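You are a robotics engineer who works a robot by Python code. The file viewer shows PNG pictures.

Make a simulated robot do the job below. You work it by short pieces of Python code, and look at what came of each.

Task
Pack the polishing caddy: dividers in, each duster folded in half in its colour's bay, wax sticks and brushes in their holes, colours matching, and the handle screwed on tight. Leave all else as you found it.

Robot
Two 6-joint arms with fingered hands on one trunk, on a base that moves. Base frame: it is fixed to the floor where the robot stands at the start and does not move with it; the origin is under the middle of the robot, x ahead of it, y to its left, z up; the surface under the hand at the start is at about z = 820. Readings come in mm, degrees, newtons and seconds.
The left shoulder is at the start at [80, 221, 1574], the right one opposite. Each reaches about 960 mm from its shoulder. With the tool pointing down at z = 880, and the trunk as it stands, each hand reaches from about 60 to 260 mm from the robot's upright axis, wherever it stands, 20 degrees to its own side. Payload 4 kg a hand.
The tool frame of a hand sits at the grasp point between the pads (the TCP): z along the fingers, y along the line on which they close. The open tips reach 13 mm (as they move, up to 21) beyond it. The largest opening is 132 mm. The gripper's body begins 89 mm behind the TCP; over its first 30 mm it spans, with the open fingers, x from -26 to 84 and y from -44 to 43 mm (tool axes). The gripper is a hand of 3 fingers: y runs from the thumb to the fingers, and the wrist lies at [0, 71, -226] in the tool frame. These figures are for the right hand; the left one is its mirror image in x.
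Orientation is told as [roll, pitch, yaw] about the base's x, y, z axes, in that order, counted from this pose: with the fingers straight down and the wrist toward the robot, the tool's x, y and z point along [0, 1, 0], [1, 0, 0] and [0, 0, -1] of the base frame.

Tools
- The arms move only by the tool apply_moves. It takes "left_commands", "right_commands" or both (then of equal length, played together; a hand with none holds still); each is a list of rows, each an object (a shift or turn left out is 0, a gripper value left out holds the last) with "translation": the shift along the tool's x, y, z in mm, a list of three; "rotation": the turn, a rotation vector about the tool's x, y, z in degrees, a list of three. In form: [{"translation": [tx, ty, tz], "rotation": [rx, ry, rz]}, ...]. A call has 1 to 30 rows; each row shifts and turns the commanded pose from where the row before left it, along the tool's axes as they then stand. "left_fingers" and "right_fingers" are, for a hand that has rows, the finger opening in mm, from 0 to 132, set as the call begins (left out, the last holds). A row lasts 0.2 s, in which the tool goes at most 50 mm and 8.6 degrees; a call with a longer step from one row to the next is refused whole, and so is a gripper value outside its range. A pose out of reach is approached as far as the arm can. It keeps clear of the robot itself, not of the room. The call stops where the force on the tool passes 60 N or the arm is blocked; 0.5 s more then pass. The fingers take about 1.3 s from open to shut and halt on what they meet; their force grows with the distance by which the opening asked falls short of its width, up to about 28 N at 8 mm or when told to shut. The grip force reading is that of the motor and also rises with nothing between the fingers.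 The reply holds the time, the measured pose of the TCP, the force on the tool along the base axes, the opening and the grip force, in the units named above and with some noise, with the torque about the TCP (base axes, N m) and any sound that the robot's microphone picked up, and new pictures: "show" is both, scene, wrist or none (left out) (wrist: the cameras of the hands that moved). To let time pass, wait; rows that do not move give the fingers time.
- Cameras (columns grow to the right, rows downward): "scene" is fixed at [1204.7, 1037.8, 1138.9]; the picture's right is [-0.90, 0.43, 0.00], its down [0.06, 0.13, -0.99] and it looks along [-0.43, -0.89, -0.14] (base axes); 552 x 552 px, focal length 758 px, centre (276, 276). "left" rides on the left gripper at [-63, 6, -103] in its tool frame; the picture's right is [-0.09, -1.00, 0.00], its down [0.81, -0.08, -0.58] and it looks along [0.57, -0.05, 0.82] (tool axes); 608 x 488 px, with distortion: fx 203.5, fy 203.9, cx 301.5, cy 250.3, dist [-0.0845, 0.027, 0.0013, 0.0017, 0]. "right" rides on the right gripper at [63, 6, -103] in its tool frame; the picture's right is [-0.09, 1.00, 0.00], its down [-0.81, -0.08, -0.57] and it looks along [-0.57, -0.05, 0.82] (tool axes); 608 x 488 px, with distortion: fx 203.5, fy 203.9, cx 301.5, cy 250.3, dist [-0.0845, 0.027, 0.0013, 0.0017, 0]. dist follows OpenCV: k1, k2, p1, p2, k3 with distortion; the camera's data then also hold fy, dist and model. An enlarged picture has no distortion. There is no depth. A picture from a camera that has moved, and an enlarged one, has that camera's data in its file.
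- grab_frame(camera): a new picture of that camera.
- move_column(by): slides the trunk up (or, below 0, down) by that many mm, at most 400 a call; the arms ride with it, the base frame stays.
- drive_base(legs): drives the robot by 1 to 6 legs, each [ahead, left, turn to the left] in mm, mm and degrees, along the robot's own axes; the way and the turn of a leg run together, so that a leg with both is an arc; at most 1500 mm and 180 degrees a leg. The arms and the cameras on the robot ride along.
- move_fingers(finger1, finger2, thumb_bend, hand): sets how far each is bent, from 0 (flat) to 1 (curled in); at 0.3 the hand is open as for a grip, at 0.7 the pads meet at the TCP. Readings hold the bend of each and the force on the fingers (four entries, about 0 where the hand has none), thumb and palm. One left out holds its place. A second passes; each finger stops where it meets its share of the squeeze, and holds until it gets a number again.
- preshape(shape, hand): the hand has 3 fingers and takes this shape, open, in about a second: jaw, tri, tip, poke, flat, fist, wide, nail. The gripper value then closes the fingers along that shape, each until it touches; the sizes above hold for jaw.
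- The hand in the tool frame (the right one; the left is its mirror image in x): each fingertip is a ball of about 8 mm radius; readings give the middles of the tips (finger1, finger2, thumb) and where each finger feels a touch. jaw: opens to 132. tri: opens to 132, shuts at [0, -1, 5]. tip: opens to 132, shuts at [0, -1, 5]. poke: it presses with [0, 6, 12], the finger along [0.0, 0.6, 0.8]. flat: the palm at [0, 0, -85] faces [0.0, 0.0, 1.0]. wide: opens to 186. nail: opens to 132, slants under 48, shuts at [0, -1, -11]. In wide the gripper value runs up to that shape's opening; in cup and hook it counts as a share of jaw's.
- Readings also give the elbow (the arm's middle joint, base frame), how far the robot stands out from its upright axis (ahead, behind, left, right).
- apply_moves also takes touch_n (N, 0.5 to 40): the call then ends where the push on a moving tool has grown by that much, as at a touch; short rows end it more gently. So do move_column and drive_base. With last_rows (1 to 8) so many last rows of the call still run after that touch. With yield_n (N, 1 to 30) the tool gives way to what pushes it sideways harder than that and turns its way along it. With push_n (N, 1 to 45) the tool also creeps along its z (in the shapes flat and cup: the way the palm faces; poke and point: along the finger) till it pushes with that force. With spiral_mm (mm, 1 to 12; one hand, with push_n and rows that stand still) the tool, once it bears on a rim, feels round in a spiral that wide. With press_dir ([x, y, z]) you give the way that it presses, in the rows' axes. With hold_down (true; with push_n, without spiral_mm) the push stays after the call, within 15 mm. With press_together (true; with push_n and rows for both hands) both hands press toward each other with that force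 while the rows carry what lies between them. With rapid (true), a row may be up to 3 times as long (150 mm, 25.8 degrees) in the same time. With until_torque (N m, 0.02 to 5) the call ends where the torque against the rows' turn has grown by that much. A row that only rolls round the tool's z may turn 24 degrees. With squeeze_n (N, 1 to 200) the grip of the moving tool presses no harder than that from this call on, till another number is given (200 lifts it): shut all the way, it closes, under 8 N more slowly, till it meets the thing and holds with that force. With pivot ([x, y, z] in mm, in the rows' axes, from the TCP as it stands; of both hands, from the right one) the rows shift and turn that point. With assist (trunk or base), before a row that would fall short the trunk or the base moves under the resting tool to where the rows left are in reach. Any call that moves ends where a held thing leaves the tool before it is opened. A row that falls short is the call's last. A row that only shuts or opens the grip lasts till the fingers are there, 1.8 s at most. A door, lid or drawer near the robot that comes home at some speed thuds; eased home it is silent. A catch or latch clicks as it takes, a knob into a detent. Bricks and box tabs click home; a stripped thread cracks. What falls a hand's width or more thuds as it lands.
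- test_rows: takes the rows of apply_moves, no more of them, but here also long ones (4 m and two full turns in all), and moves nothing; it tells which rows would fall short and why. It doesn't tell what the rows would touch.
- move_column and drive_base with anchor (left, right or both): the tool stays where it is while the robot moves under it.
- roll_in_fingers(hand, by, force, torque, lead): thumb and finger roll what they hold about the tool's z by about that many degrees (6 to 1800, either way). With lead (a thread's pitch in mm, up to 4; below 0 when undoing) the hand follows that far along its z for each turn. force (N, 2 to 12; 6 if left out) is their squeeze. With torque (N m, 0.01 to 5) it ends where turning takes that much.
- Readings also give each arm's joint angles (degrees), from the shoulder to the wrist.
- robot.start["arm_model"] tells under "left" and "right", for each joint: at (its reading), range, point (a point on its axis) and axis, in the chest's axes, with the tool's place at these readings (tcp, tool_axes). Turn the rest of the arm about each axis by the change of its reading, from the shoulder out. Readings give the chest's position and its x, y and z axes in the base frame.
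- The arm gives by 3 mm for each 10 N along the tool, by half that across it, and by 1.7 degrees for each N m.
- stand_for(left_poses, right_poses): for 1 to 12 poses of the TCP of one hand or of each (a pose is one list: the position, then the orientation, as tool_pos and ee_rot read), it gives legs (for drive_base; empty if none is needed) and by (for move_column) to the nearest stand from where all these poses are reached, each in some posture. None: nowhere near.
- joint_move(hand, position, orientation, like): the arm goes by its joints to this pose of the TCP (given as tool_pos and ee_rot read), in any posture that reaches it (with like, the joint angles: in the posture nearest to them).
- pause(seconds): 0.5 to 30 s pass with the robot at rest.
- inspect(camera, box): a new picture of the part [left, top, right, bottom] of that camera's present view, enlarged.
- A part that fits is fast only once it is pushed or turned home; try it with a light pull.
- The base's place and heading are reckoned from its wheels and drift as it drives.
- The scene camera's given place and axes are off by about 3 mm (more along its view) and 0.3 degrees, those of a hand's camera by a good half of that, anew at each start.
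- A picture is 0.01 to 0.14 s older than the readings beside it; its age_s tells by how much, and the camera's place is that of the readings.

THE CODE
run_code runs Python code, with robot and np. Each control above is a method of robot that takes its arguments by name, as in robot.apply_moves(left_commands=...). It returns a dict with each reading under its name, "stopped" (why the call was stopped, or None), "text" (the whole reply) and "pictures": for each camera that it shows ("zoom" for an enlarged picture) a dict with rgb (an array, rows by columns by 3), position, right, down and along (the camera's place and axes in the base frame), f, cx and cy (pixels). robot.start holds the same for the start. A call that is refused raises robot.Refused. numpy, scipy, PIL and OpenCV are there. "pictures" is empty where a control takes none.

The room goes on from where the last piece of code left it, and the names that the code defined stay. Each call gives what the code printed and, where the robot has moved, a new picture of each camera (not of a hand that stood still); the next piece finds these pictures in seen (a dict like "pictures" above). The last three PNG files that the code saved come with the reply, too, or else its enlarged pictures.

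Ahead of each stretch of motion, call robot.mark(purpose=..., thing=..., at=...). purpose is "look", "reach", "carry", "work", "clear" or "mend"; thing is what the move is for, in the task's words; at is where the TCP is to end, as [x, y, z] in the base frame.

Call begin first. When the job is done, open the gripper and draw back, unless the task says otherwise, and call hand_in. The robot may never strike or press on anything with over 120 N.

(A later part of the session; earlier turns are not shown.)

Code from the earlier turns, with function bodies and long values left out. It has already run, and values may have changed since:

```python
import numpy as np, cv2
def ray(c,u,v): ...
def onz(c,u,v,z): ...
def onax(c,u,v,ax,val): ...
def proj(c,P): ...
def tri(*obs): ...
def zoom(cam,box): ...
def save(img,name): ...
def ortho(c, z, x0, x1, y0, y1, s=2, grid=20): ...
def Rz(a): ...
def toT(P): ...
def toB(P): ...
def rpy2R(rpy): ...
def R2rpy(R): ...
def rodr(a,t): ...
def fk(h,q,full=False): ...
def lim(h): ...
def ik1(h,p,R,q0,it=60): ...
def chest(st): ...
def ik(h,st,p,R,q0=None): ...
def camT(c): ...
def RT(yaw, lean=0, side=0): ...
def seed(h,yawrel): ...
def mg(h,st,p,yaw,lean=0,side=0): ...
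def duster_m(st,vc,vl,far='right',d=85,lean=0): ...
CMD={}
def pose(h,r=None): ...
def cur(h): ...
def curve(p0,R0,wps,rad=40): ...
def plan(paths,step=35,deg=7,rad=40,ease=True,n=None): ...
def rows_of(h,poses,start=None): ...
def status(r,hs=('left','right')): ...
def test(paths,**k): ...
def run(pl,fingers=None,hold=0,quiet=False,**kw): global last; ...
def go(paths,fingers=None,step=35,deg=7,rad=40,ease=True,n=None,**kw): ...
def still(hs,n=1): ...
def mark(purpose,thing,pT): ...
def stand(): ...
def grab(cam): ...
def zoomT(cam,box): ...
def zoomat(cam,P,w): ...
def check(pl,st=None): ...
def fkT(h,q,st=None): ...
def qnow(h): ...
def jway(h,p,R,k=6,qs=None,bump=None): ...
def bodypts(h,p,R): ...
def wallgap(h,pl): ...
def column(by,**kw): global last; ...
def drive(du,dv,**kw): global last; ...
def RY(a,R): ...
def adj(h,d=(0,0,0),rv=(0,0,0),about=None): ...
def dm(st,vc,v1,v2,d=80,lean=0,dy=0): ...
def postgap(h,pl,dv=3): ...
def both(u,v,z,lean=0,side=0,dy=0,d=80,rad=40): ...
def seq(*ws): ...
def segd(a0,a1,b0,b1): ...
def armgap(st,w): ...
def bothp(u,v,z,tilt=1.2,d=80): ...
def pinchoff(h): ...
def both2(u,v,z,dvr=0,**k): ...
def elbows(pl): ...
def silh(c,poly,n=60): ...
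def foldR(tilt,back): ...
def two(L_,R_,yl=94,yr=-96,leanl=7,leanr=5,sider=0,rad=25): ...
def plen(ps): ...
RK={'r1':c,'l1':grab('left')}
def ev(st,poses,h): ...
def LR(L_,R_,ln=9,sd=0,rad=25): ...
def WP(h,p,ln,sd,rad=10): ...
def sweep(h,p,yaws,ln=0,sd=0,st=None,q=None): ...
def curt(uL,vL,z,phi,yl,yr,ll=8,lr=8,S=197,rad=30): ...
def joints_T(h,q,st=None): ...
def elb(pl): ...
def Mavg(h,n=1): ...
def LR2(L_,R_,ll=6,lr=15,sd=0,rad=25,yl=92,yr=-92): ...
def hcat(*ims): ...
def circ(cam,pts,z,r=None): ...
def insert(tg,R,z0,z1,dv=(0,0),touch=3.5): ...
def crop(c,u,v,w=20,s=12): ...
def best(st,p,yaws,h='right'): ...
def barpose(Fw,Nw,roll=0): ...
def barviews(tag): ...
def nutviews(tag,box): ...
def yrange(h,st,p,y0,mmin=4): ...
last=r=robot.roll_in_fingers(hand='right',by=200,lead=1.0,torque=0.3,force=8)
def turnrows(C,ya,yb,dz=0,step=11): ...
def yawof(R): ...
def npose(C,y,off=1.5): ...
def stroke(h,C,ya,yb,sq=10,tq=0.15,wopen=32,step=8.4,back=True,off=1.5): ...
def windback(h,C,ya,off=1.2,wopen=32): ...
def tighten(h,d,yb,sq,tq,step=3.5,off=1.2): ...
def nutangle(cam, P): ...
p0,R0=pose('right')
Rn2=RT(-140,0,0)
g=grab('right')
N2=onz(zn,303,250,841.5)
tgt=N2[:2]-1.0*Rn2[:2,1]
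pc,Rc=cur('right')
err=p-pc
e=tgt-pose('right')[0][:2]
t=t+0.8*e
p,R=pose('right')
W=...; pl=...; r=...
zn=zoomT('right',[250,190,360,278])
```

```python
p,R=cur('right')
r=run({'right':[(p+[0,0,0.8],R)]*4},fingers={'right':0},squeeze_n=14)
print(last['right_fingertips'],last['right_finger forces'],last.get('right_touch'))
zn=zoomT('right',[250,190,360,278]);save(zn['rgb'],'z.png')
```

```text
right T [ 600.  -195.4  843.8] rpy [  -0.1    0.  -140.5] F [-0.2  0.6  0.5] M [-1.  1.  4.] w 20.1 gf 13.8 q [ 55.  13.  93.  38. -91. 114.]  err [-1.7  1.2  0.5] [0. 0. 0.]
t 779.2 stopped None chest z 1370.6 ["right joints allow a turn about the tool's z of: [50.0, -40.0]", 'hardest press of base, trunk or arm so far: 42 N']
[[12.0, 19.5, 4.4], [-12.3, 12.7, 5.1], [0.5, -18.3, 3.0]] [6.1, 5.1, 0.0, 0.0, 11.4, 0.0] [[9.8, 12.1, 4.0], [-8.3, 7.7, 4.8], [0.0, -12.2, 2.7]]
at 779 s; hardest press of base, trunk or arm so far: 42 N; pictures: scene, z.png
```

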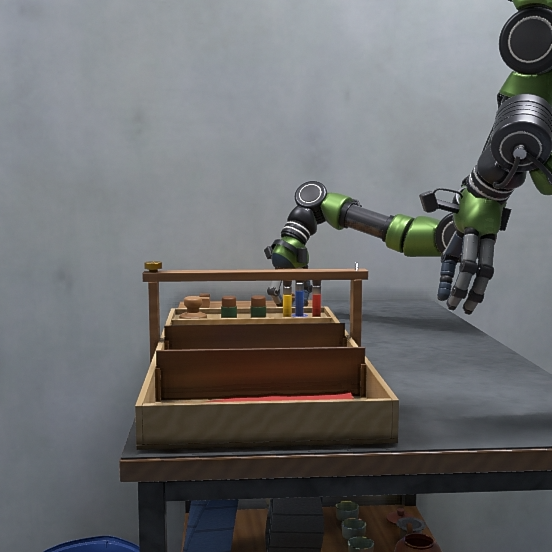

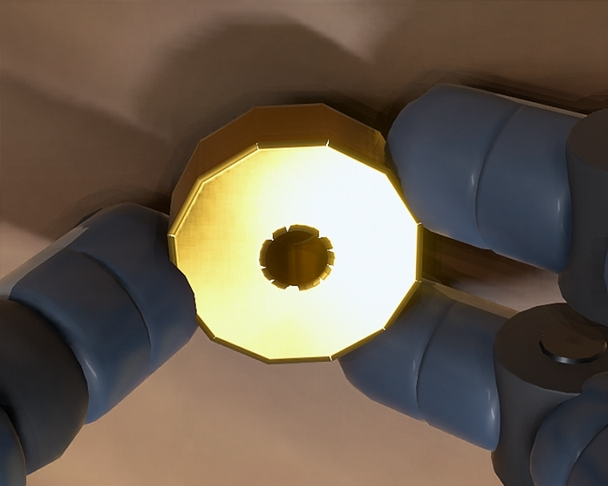

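```python
p,R=pose('right')
mark('carry','nut',p+[0,0,209])
r=column(209)
print(last['right_fingertips'],last['right_finger forces'])
Rn=RT(-56,0,0)
W={'right':[((562,30,1045),RT(-108,0,0),80),((529,222,1024),RT(-60,0,0),10),((527.5,231,1018),Rn)]}
CMD.pop('right',None)
pl=plan(W,step=35,deg=7.5);print([np.round(p).tolist() for p,R in pl['right']]);check(pl,(4.8,181.5,21.8,stand()[3]));elb(pl)
print(robot.test_rows(right_commands=rows_of('right',pl['right']))['text'][:400])
zn=zoomT('right',[250,190,360,278]);save(zn['rgb'],'z.png')
```

```text
left T [ 421.   406.4 1176.7] rpy [-14.9   0.5  91.9] F [-0.2  0.   0.3] M [ 4. -1. -3.] w 57.4 gf 0.2 q [ -13.    6.  123.   46. -112.  102.] 
right T [ 601.1 -196.3 1051.8] rpy [  -0.2    0.  -140.5] F [-0.1  0.6  0. ] M [-3. -0. -4.] w 20.1 gf 13.8 q [ 55.  13.  93.  38. -91. 114.]  err [-0.6  0.3 -0.5] [ 0.1  0.1 -0. ]
t 782.5 stopped None chest z 1578.6 ['hardest press of base, trunk or arm so far: 42 N']
[[12.0, 19.5, 4.4], [-12.3, 12.7, 5.1], [0.5, -18.3, 3.0]] [6.6, 5.0, 0.0, 0.0, 11.8, 0.0]
[[599.0, -185.0, 1051.0], [595.0, -160.0, 1051.0], [589.0, -127.0, 1050.0], [584.0, -95.0, 1049.0], [578.0, -62.0, 1048.0], [572.0, -29.0, 1047.0], [567.0, 4.0, 1045.0], [561.0, 35.0, 1043.0], [556.0, 64.0, 1041.0], [551.0, 93.0, 1038.0], [546.0, 121.0, 1035.0], [541.0, 150.0, 1032.0], [537.0, 178.0, 1029.0], [532.0, 207.0, 1026.0], [528.0, 225.0, 1022.0], [528.0, 231.0, 1018.0]]
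right [23, 22, 21, 20, 19, 19, 19, 19, 17, 16, 14, 13, 12, 10, 9, 9] q end [  -0.    9.   92.   41. -106.   88.]
right elbow v [-54, -44, -33, -23, -14, -7, -2, 2, 5, 9, 13, 19, 26, 34, 42, 44]
every row is in reach
right fingertips at the last pose, as now bent (base frame): [[592.0, 4.0, 1014.0], [567.0, 5.0, 1014.0], [572.0, 37.0, 1016.0]]
at 782 s; hardest press of base, trunk or arm so far: 42 N; pictures: scene, right, left, z.png
```

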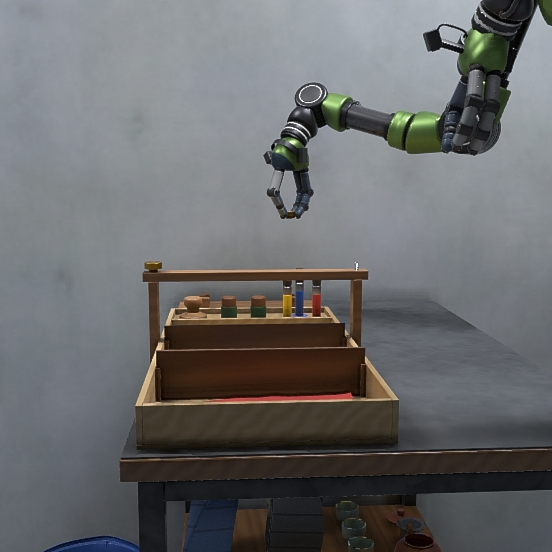

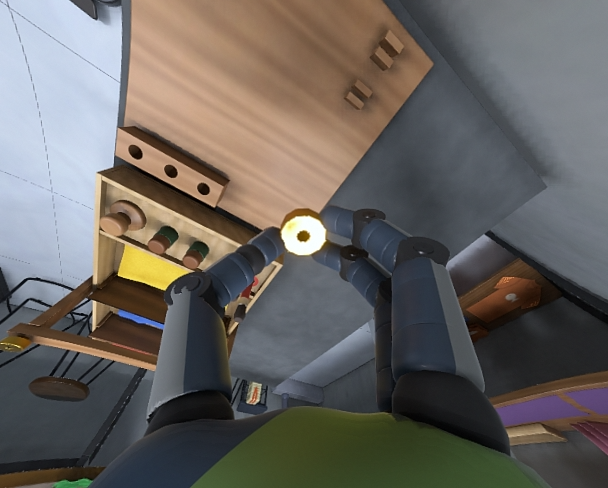

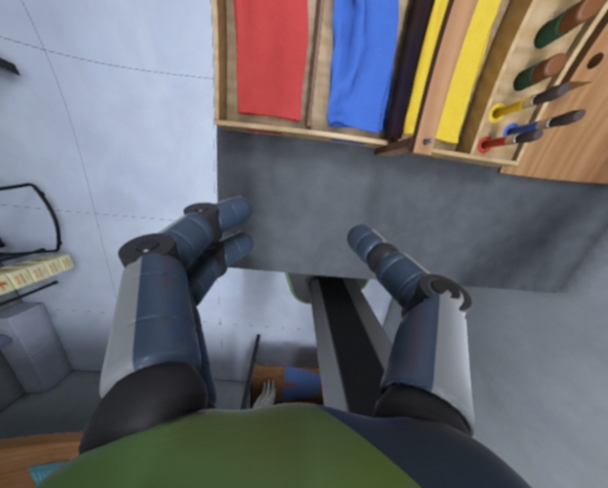

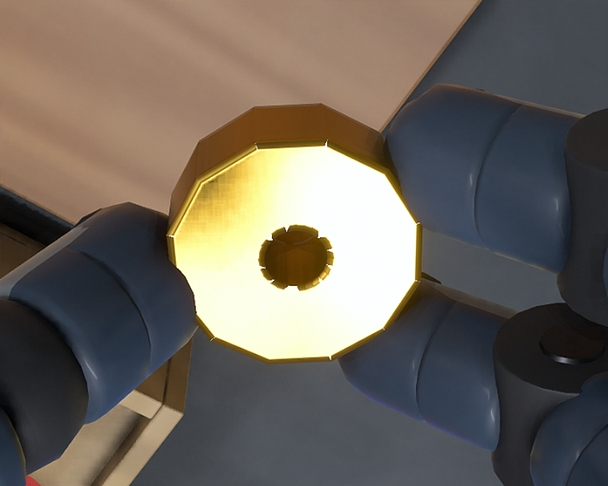

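```python
W={'right':[((562,30,1045),RT(-106,0,0),80),((531,203,1022),RT(-60,0,0))]}
pl=plan(W,step=35,deg=7.5)
mark('carry','nut',(527.5,231,1005))
r=run(pl)
BN=[305,205,397,297]
g,zs,zn=nutviews('n2_near',BN)
zt=zoomat('right',np.array([527,231,994.]),80);save(zt['rgb'],'t.png');RK['n2_near_t']=zt
```

```text
right T [ 531.4  202.9 1022.5] rpy [  0.1   0.1 -60.3] F [-0.5 -0.4 -0.5] M [ 2. -0.  1.] w 19.3 gf 14.3 q [   4.    7.   95.   41. -107.   89.]  err [ 0.4 -0.1  0.5] [ 0.1 -0.  -0.3]
t 786.6 stopped None chest z 1578.4 ["right joints allow a turn about the tool's z of: [80.0, -10.0]", 'hardest press of base, trunk or arm so far: 42 N']
at 787 s; hardest press of base, trunk or arm so far: 42 N; pictures: scene, right, z.png, t.png
```

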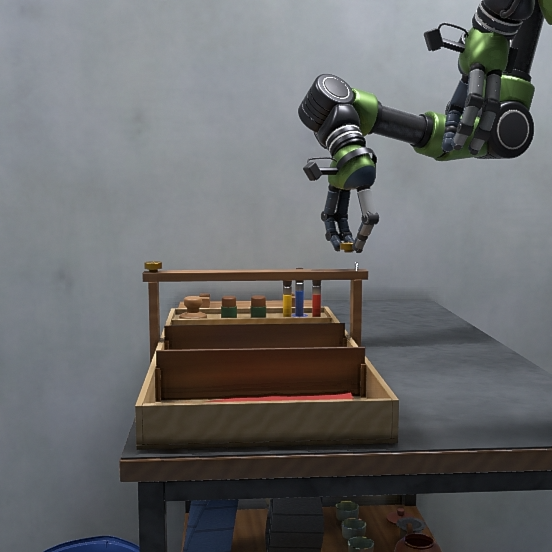

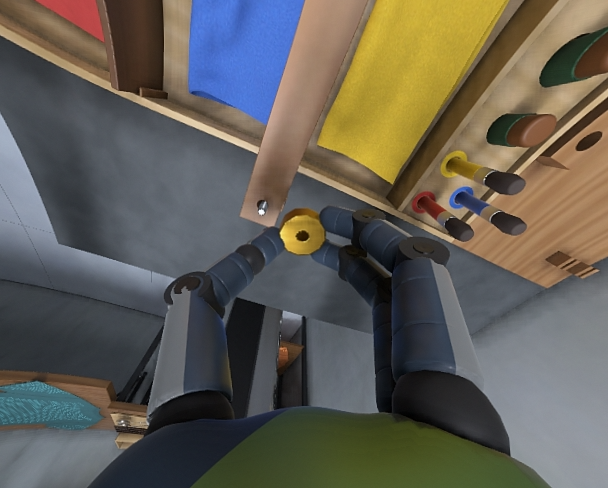

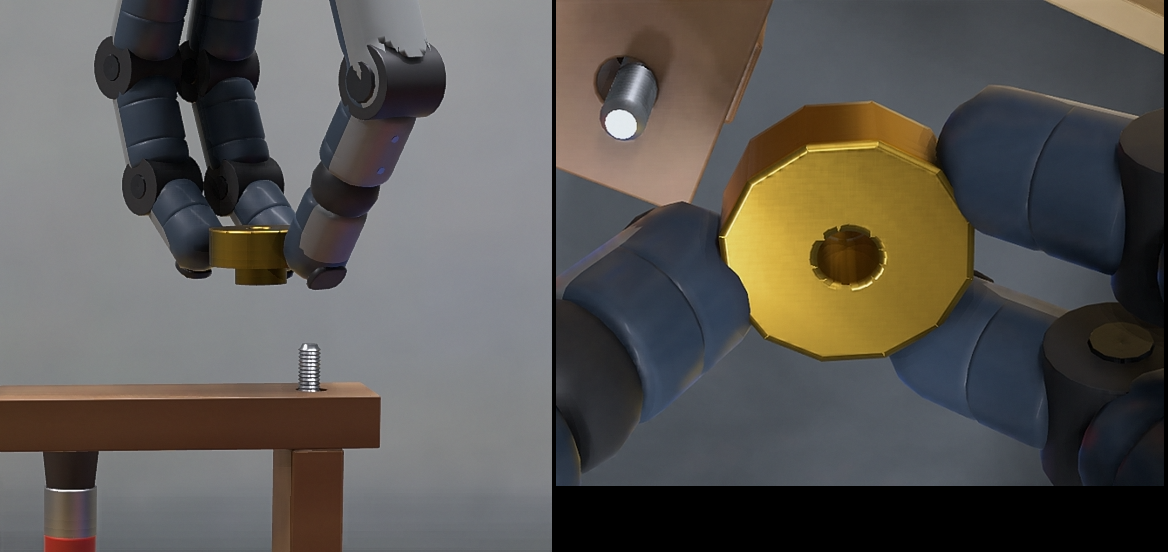

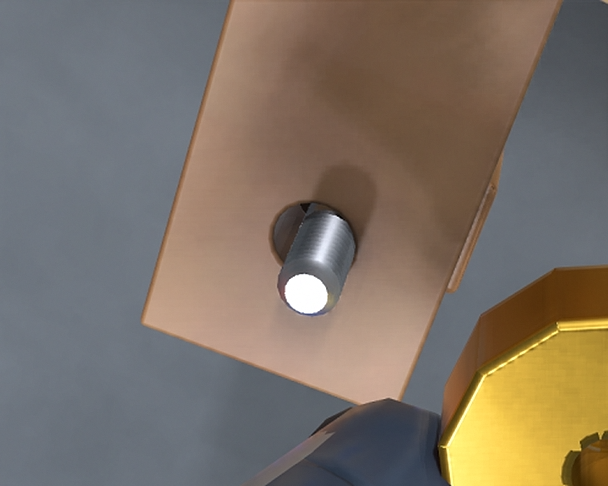

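```python
p,R=pose('right')
NT,e=tri((zs,259.5,228),(zn,292,258));print('nut top',NT.round(1),e.round(1),'tool',(R.T@(NT-p)).round(1))
ST,e=tri((zs,309.5,344),(zn,65,124));print('stud',ST.round(1),e.round(1))
NB=onax(zs,260.5,283,1,NT[1]);print('collar',NB.round(1))
print('scene d',(onax(zs,309.5,344,1,ST[1])-NB).round(1),'tri d',(ST-NT).round(1),'hand d',(onz(zn,65,124,ST[2])-onz(zn,292,258,NT[2])).round(1))
```

```text
nut top [ 534.3  202.4 1022.7] [1.8 1.8] tool [ 2.2  1.8 -0.2]
stud [525.1 230.  994.6] [1.8 1.8]
collar [ 535.4  202.4 1007. ]
scene d [ -8.7  27.6 -13.3] tri d [ -9.2  27.6 -28.1] hand d [ -9.2  27.8 -28.1]
at 787 s; hardest press of base, trunk or arm so far: 42 N; pictures: none, as the robot has not moved
```

```python
tg=adj('right',(-8.8,27.7,-9),(0,0,4),about=NT)
mid=adj('right',(-8,25,-4),(0,0,3.5),about=NT)
r=go({'right':[(mid[0],mid[1],4),tg]},step=9)
print('nut predicted',(pose('right')[0]+pose('right')[1]@(R.T@(NT-p))).round(1),'stud',ST.round(1))
g,zs,zn=nutviews('n2_over',BN);save(crop(zs,305,335,70,7),'c.png')
```

```text
right T [ 523.2  229.6 1013. ] rpy [  0.   -0.1 -56.1] F [ 1.2 -0.2  0.1] M [-3. -1.  2.] w 19.3 gf 14.1 q [   0.    8.   93.   41. -106.   88.]  err [ 1.  -0.9  0. ] [-0.1 -0.1 -0.1]
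t 788.1 stopped None chest z 1578.4 ["right joints allow a turn about the tool's z of: [80.0, -10.0]", 'hardest press of base, trunk or arm so far: 42 N']
nut predicted [ 526.   229.4 1013.2] stud [525.1 230.  994.6]
at 788 s; hardest press of base, trunk or arm so far: 42 N; pictures: scene, right, z.png, c.png
```

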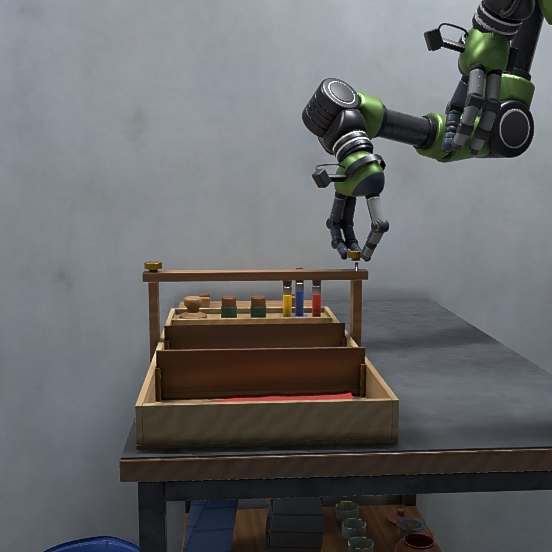

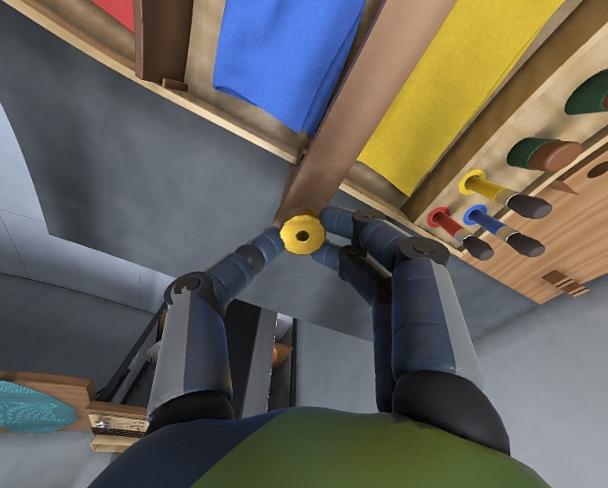

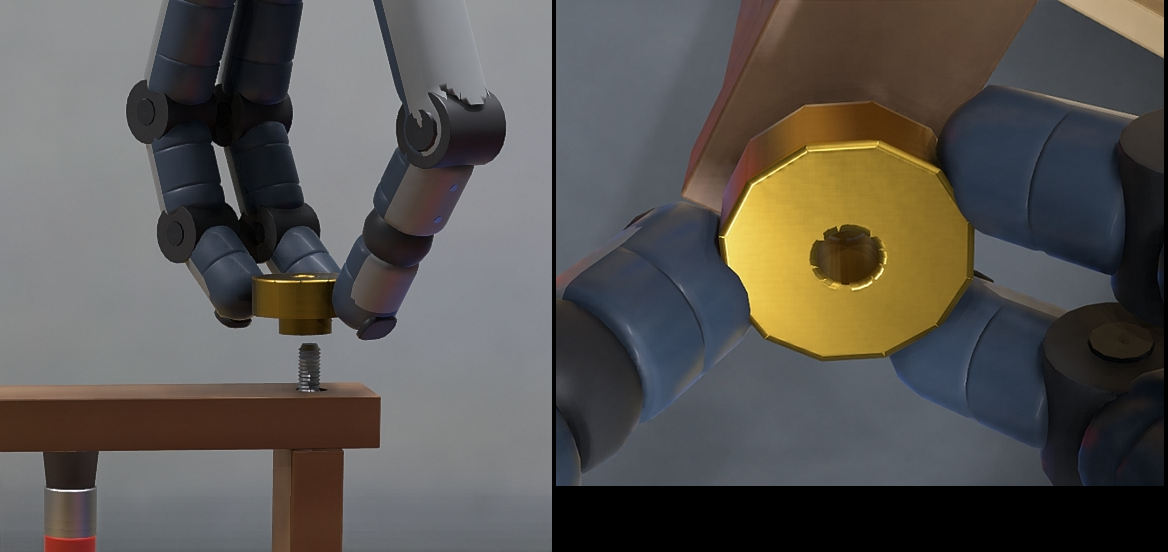

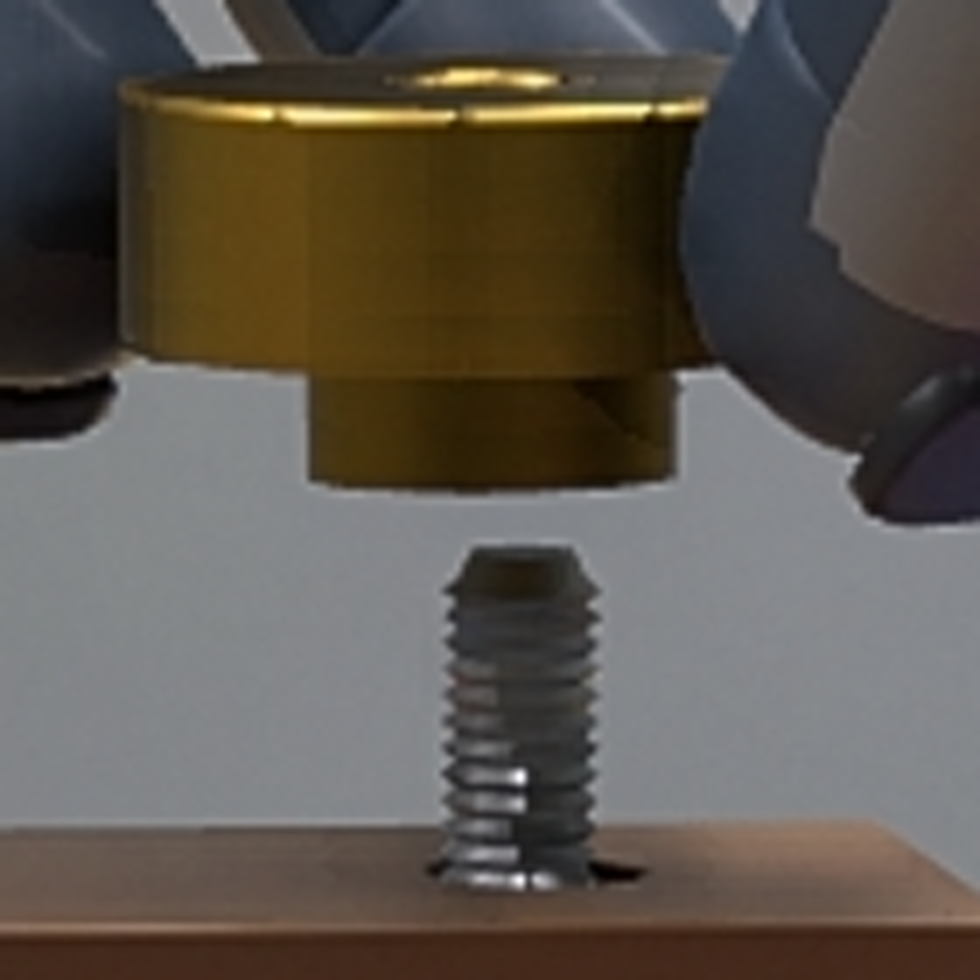

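```python
p0,R0=cur('right')
d=np.array([-1.2,0.6,0])
r=run({'right':[(p0+d+[0,0,-z],R0) for z in (0.2,0.8,1.8,3,4.5,6,7.5,9,10,11,12,13,14)]},touch_n=2)
print(last['right_fingertips'],last['right_finger forces'])
g,zs,zn=nutviews('n2_on',BN);save(crop(zs,305,345,70,7),'c.png')
```

```text
right T [ 521.9  230.6 1009.7] rpy [ -0.1  -0.1 -56.1] F [ 1.  -0.9 -1.2] M [-1. -3.  0.] w 19.1 gf 14.2 q [  -0.    8.   92.   41. -105.   88.] 
t 790.1 stopped stopped in row 7 (right hand): the force on the tool changed by as much as was asked; the commanded pose now lies on the row's line, as far along as the tool got chest z 1578.4 ["right joints allow a turn about the tool's z of: [80.0, -10.0]", 'hardest press of base, trunk or arm so far: 42 N', "stopped in row 7 (right hand): the force on the tool changed by as much as was asked; the commanded pose now lies on the row's line, as far along as the tool got"]
[[11.9, 17.9, 3.7], [-11.8, 11.4, 5.0], [-0.8, -18.7, 3.4]] [7.2, 4.5, 0.0, 0.1, 10.6, 0.0]
at 790 s; hardest press of base, trunk or arm so far: 42 N; pictures: scene, right, z.png, c.png
```

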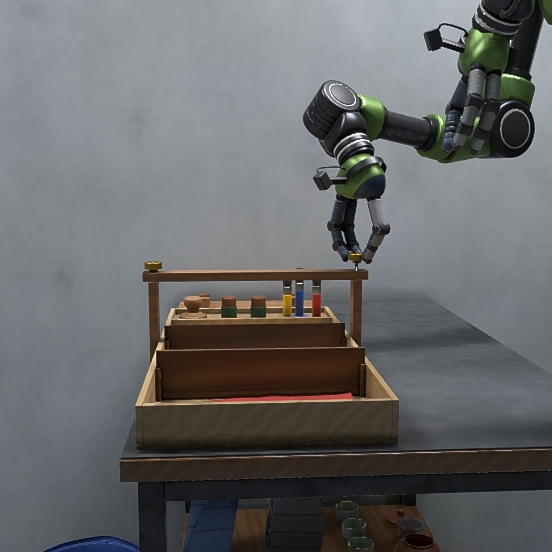

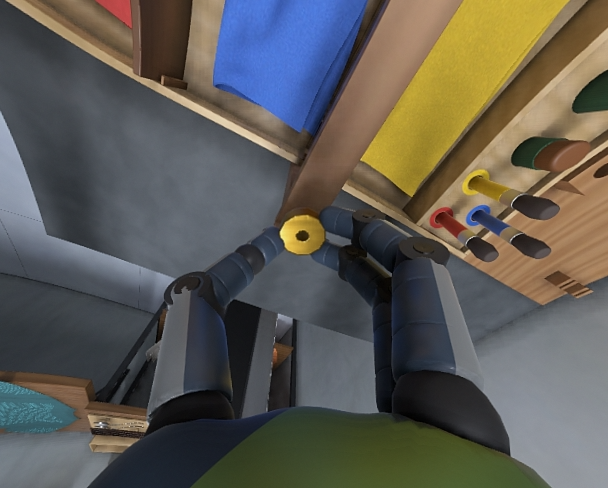

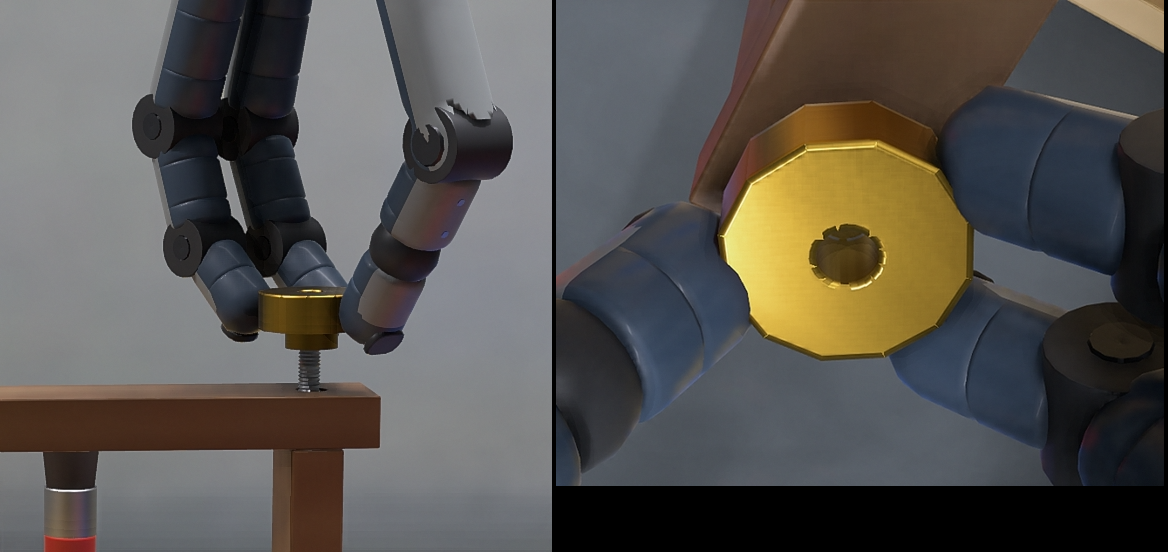

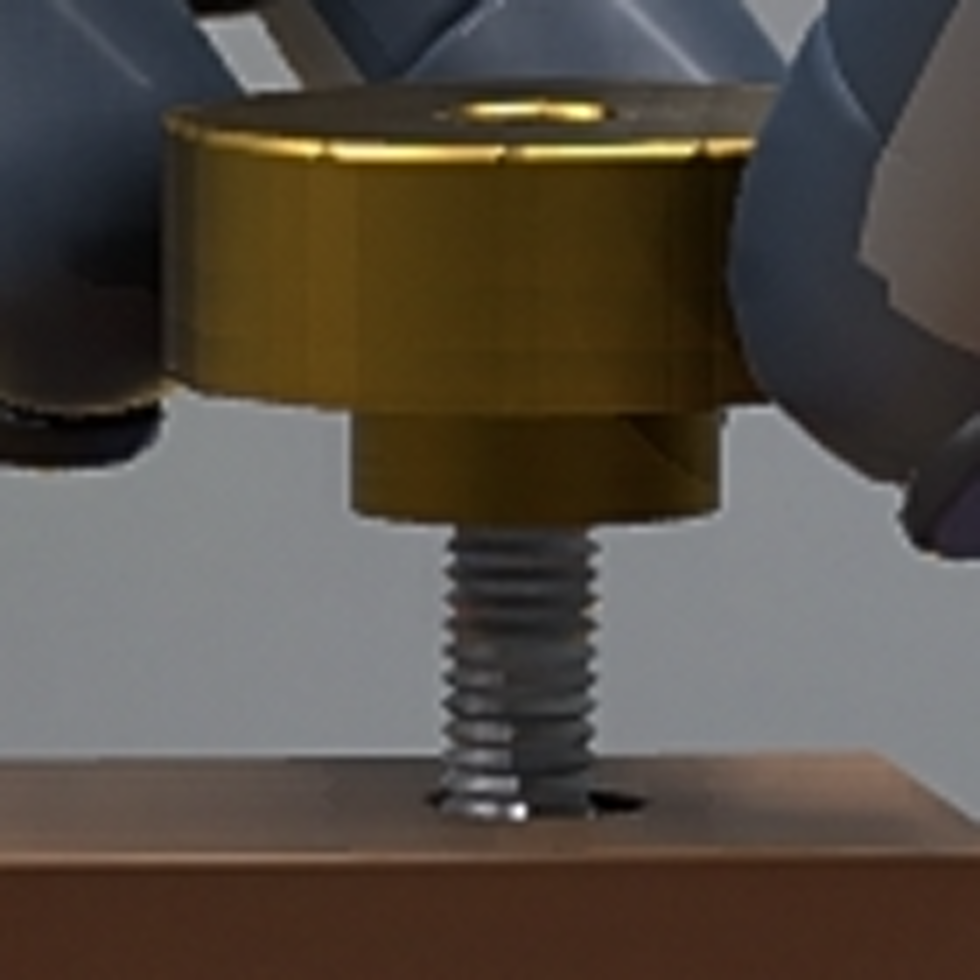

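```python
p0,R0=cur('right')
d=np.array([0.7,-0.3,0])
r=run({'right':[(p0+d+[0,0,-z],R0) for z in (0,0.6,1.5,2.5,3.5,4.5,5.5,6.5,7.3,8.1,8.9,9.7)]},touch_n=3.5)
print(last['right_fingertips'],last['right_finger forces'])
g,zs,zn=nutviews('n2_on2',BN);save(crop(zs,305,345,70,7),'c.png')
```

```text
right T [ 521.3  231.  1001. ] rpy [ -0.1  -0.1 -56.1] F [-0.3 -1.5 -0.6] M [-1. -1.  0.] w 19.7 gf 13.3 q [  -0.    8.   91.   40. -104.   87.] 
t 793.3 stopped stopped in row 12 (right hand): the force on the tool changed by as much as was asked; the commanded pose now lies on the row's line, as far along as the tool got chest z 1578.4 ["right joints allow a turn about the tool's z of: [80.0, -20.0]", 'hardest press of base, trunk or arm so far: 42 N', "stopped in row 12 (right hand): the force on the tool changed by as much as was asked; the commanded pose now lies on the row's line, as far along as the tool got"]
[[11.9, 17.9, 3.7], [-11.8, 11.4, 5.0], [0.8, -18.7, 4.1]] [7.5, 5.3, 0.1, 0.0, 11.8, 0.1]
at 793 s; hardest press of base, trunk or arm so far: 42 N; pictures: scene, right, z.png, c.png
```

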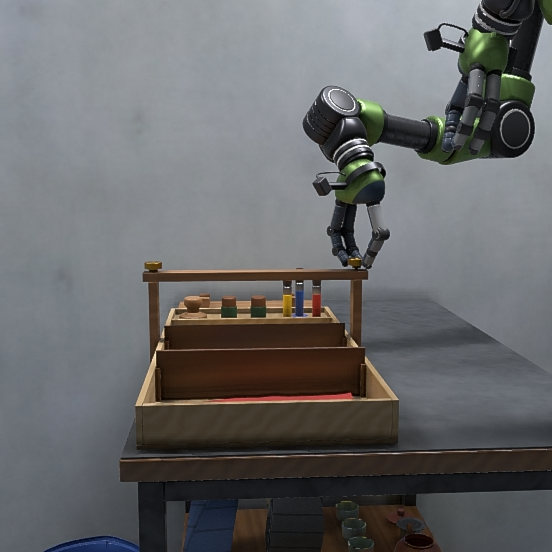

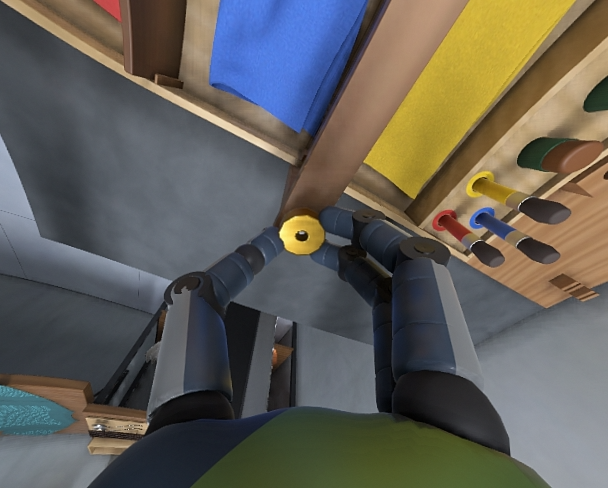

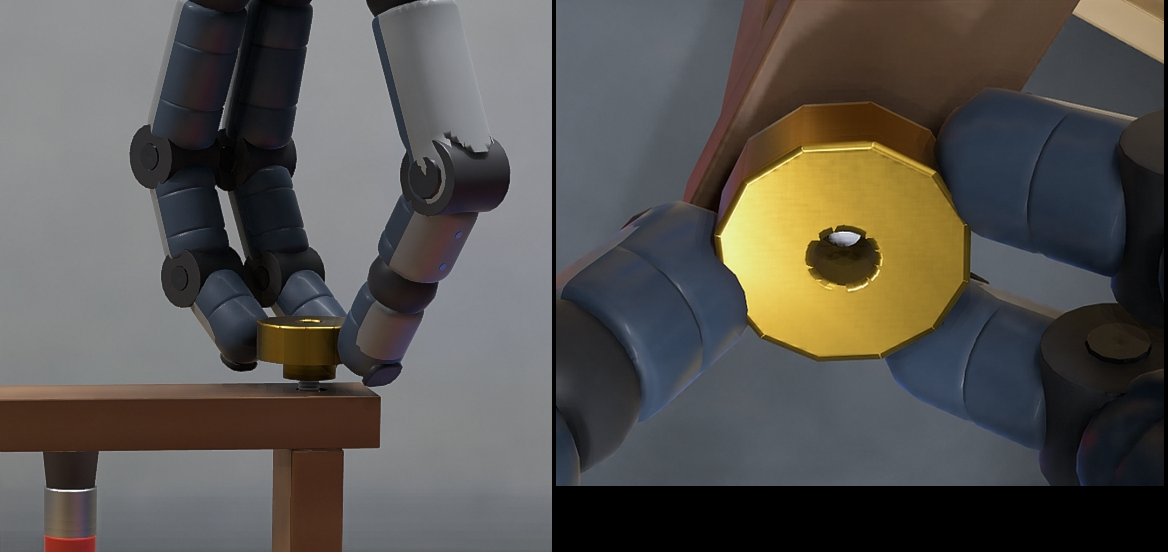

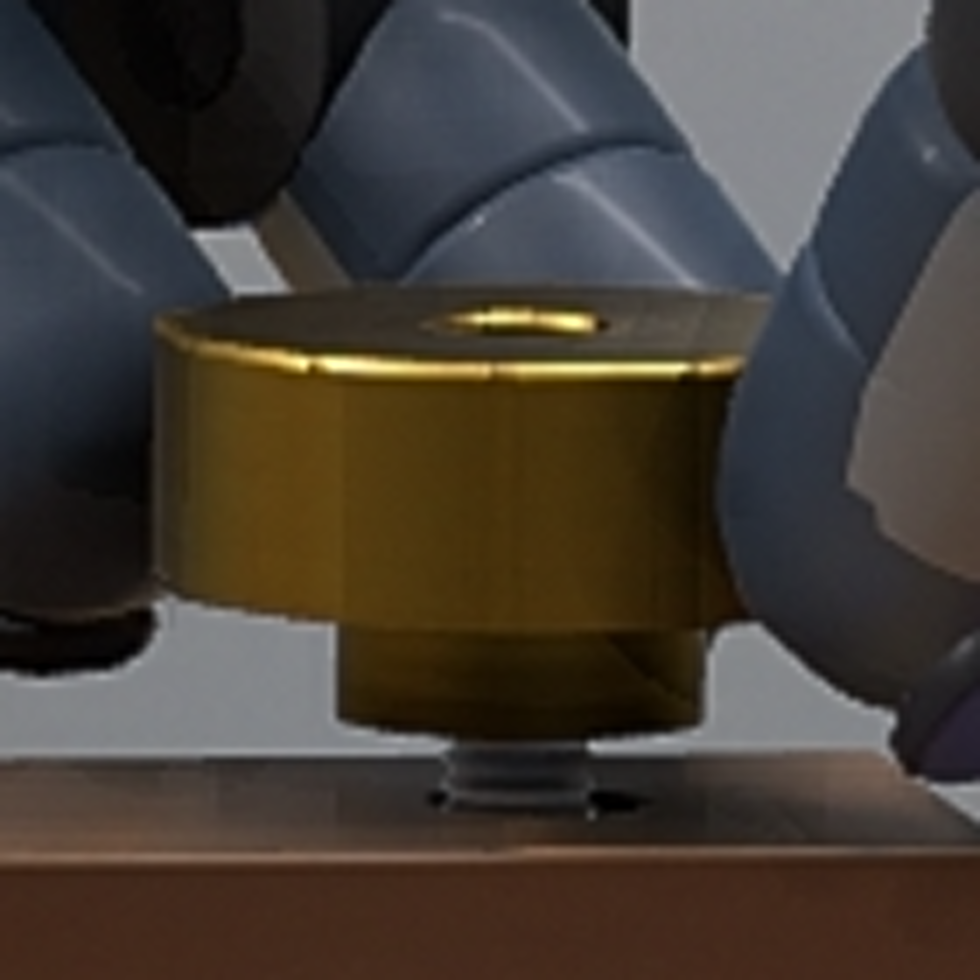

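```python
p,R=pose('right')
Cn=np.array([523.6,230.8,1001.0])
mark('work','nut',(523.6,230.8,998))
y0=yawof(R)
rows=[adj('right',(0,0,-0.2*x),(0,0,(-134-y0)*x),about=Cn) for x in np.arange(1,11)/10]
r=run({'right':rows},until_torque=0.2)
print(r['right_moment'],last['right_finger forces'])
def cstroke(Cn,corr,ya,yb,sq=12,tq=0.2,step=8.4,off=1.2):
    h='right'
    p,R=cur(h);y=yawof(R);C=Cn+corr
    sg=np.sign(ya-y);n=max(1,int(np.ceil((abs(ya-y)-3)/8.4)))
    ys=[y+0.4*sg,y+3*sg]+list(y+3*sg+(ya-y-3*sg)*np.arange(1,n+1)/n)
    d=p-npose(C,y,off)[0]
    rows=[(npose(C,yy,off)[0]+d*max(0,1-(i+1)/4),RT(yy,0,0)) for i,yy in enumerate(ys)]
    r=run({h:rows},fingers={h:33},quiet=True)
    if r['stopped']: print('back stopped',r['stopped']);return r,corr
    ea=pose(h)[0]-npose(Cn,ya,off)[0];ta=r['time_s'];ya_m=yawof(pose(h)[1])
    n=int(np.ceil(abs(yb-ya)/step));f=np.arange(1,n+1)/n
    rows=[cur(h)]+[npose(C-[0,0,abs(yb-ya)/360*x],ya+(yb-ya)*x,off) for x in f]
    r=run({h:rows},fingers={h:0},squeeze_n=sq,until_torque=tq,quiet=True)
    p,R=pose(h);eb=p-npose(Cn,yawof(R),off)[0]
    print('t %.1f/%.1f'%(ta,r['time_s']),'err',ea.round(1),eb.round(1),'yaw %.1f..%.1f'%(ya_m,yawof(R)),'F',np.round(toT(r[h+'_ft_force']),1),'Mz',r[h+'_moment'][2],'w',r[h+'_grip_width'],r[h+'_finger forces'],r['stopped'])
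    return r,corr-0.35*(ea+eb)/2
corr=np.zeros(3);Cn[2]=1001.2
if not r['stopped']:
  for i in range(2):
    r,corr=cstroke(Cn,corr,-50,-134);Cn[2]-=84/360
    if r['stopped']:break
g,zs,zn=nutviews('n2_r1',BN);save(crop(zs,305,345,70,7),'c.png')
```

```text
right T [ 523.3  234.2 1001.7] rpy [  -0.4    0.3 -134. ] F [-3.4  4.1 -3. ] M [-3.  4.  2.] w 19.8 gf 13.6 q [ -7.  -4. 104.  13. -62. 161.]  err [-0.1  1.1  0.9] [ 0.5 -0.1  0. ]
t 795.9 stopped None chest z 1578.9 ["right joints allow a turn about the tool's z of: [0.0, -90.0]", 'hardest press of base, trunk or arm so far: 42 N']
[-0.01, 0.05, 0.02] [5.8, 6.4, 0.1, 0.0, 11.5, 0.0]
t 799.6/803.1 err [-0.  -0.1  0.7] [-1.6  3.3  1.3] yaw -49.9..-134.0 F [-3.2  8.8  0.1] Mz 0.08 w 19.1 [4.6, 5.3, 0.0, 0.1, 12.7, 0.0] None
t 806.5/809.8 err [-0.3  0.  -1.1] [-1.2  3.2 -0.9] yaw -49.9..-134.2 F [-4.7  8.8 -0.2] Mz 0.06 w 19.8 [3.6, 7.0, 0.0, 0.0, 11.7, 0.0] None
at 810 s; hardest press of base, trunk or arm so far: 42 N; pictures: scene, right, z.png, c.png
```

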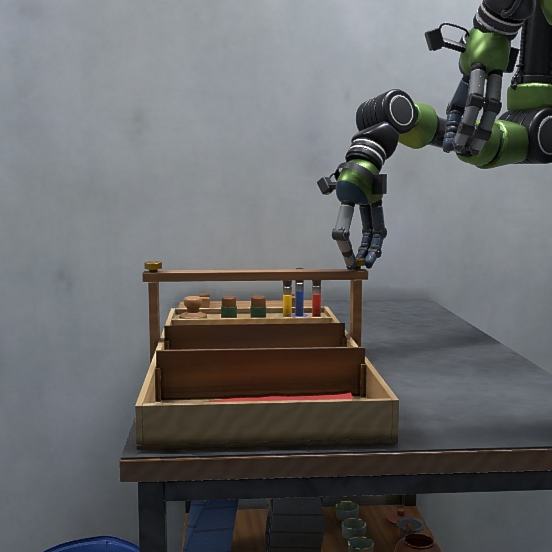

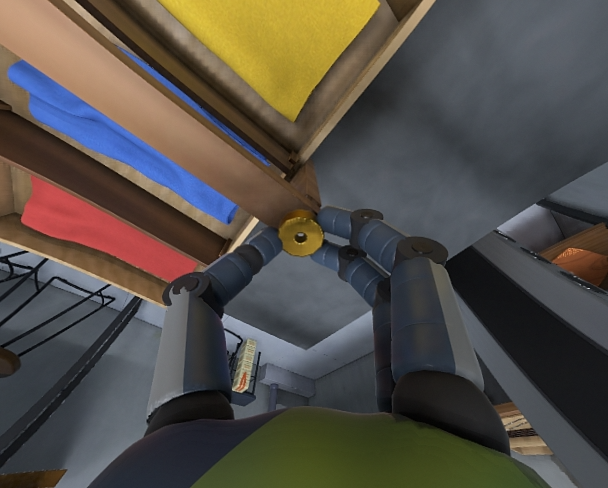

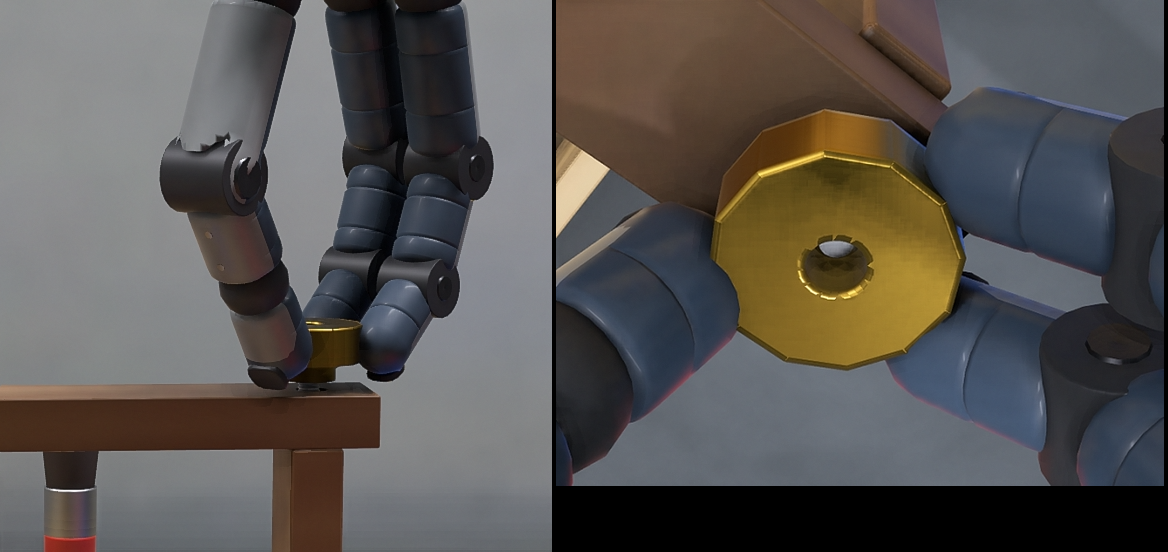

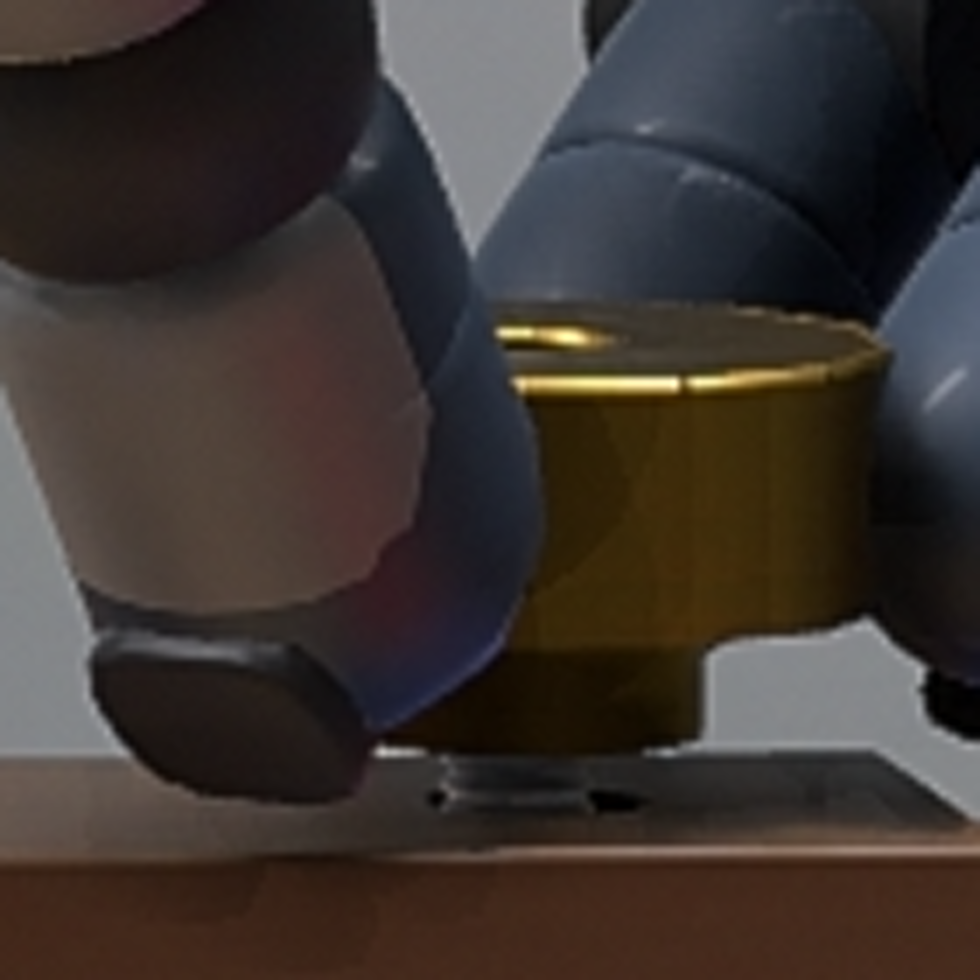

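```python
_np0=npose
def npose(C,y,off=1.2):
    p,R=_np0(C,y,off);f=(-50-y)/84
    return p+np.array([-0.7,-0.5,0])+f*np.array([-1.0,3.8,0]),R
corr=np.array([corr[0]*0.3,corr[1]*0.3,corr[2]])
for i in range(5):
    r,corr=cstroke(Cn,corr,-50,-134);Cn[2]-=80/360
    if r['stopped'] or abs(r['right_moment'][2])>0.15:break
g,zs,zn=nutviews('n2_r2',BN);save(crop(zs,305,345,70,7),'c.png')
```

```text
t 813.9/817.2 err [ 1.6 -1.   2.2] [-0.4  0.6  0.6] yaw -49.9..-134.1 F [-0.9  4.7  0.4] Mz 0.02 w 17.5 [7.1, 4.8, 0.1, 0.1, 12.2, 0.0] None
t 821.0/824.2 err [ 0.7 -0.5  1.7] [-0.5  0.3 -0.2] yaw -49.8..-134.0 F [-2.7  3.9 -0.6] Mz 0.05 w 18.0 [4.8, 5.3, 0.0, 0.0, 11.4, 0.0] None
t 827.9/831.1 err [ 0.5 -0.6 -0.4] [0.8 0.9 1. ] yaw -49.8..-133.8 F [-1.5  5.1  0. ] Mz 0.01 w 18.5 [5.7, 3.7, 0.0, 0.0, 11.2, 0.0] None
t 834.8/838.1 err [ 0.4 -1.6  1.1] [-0.7  0.2 -0.3] yaw -49.9..-134.2 F [-0.5  3.4 -0.4] Mz 0.04 w 19.4 [4.9, 4.4, 0.1, 0.1, 10.7, 0.1] None
t 841.0/844.1 err [0.6 0.  2.6] [-0.   0.7  1.3] yaw -50.1..-133.9 F [-2.   4.7  0.3] Mz 0.05 w 18.2 [5.2, 3.6, 0.1, 0.0, 10.9, 0.0] None
at 844 s; hardest press of base, trunk or arm so far: 42 N; pictures: scene, z.png, c.png
```

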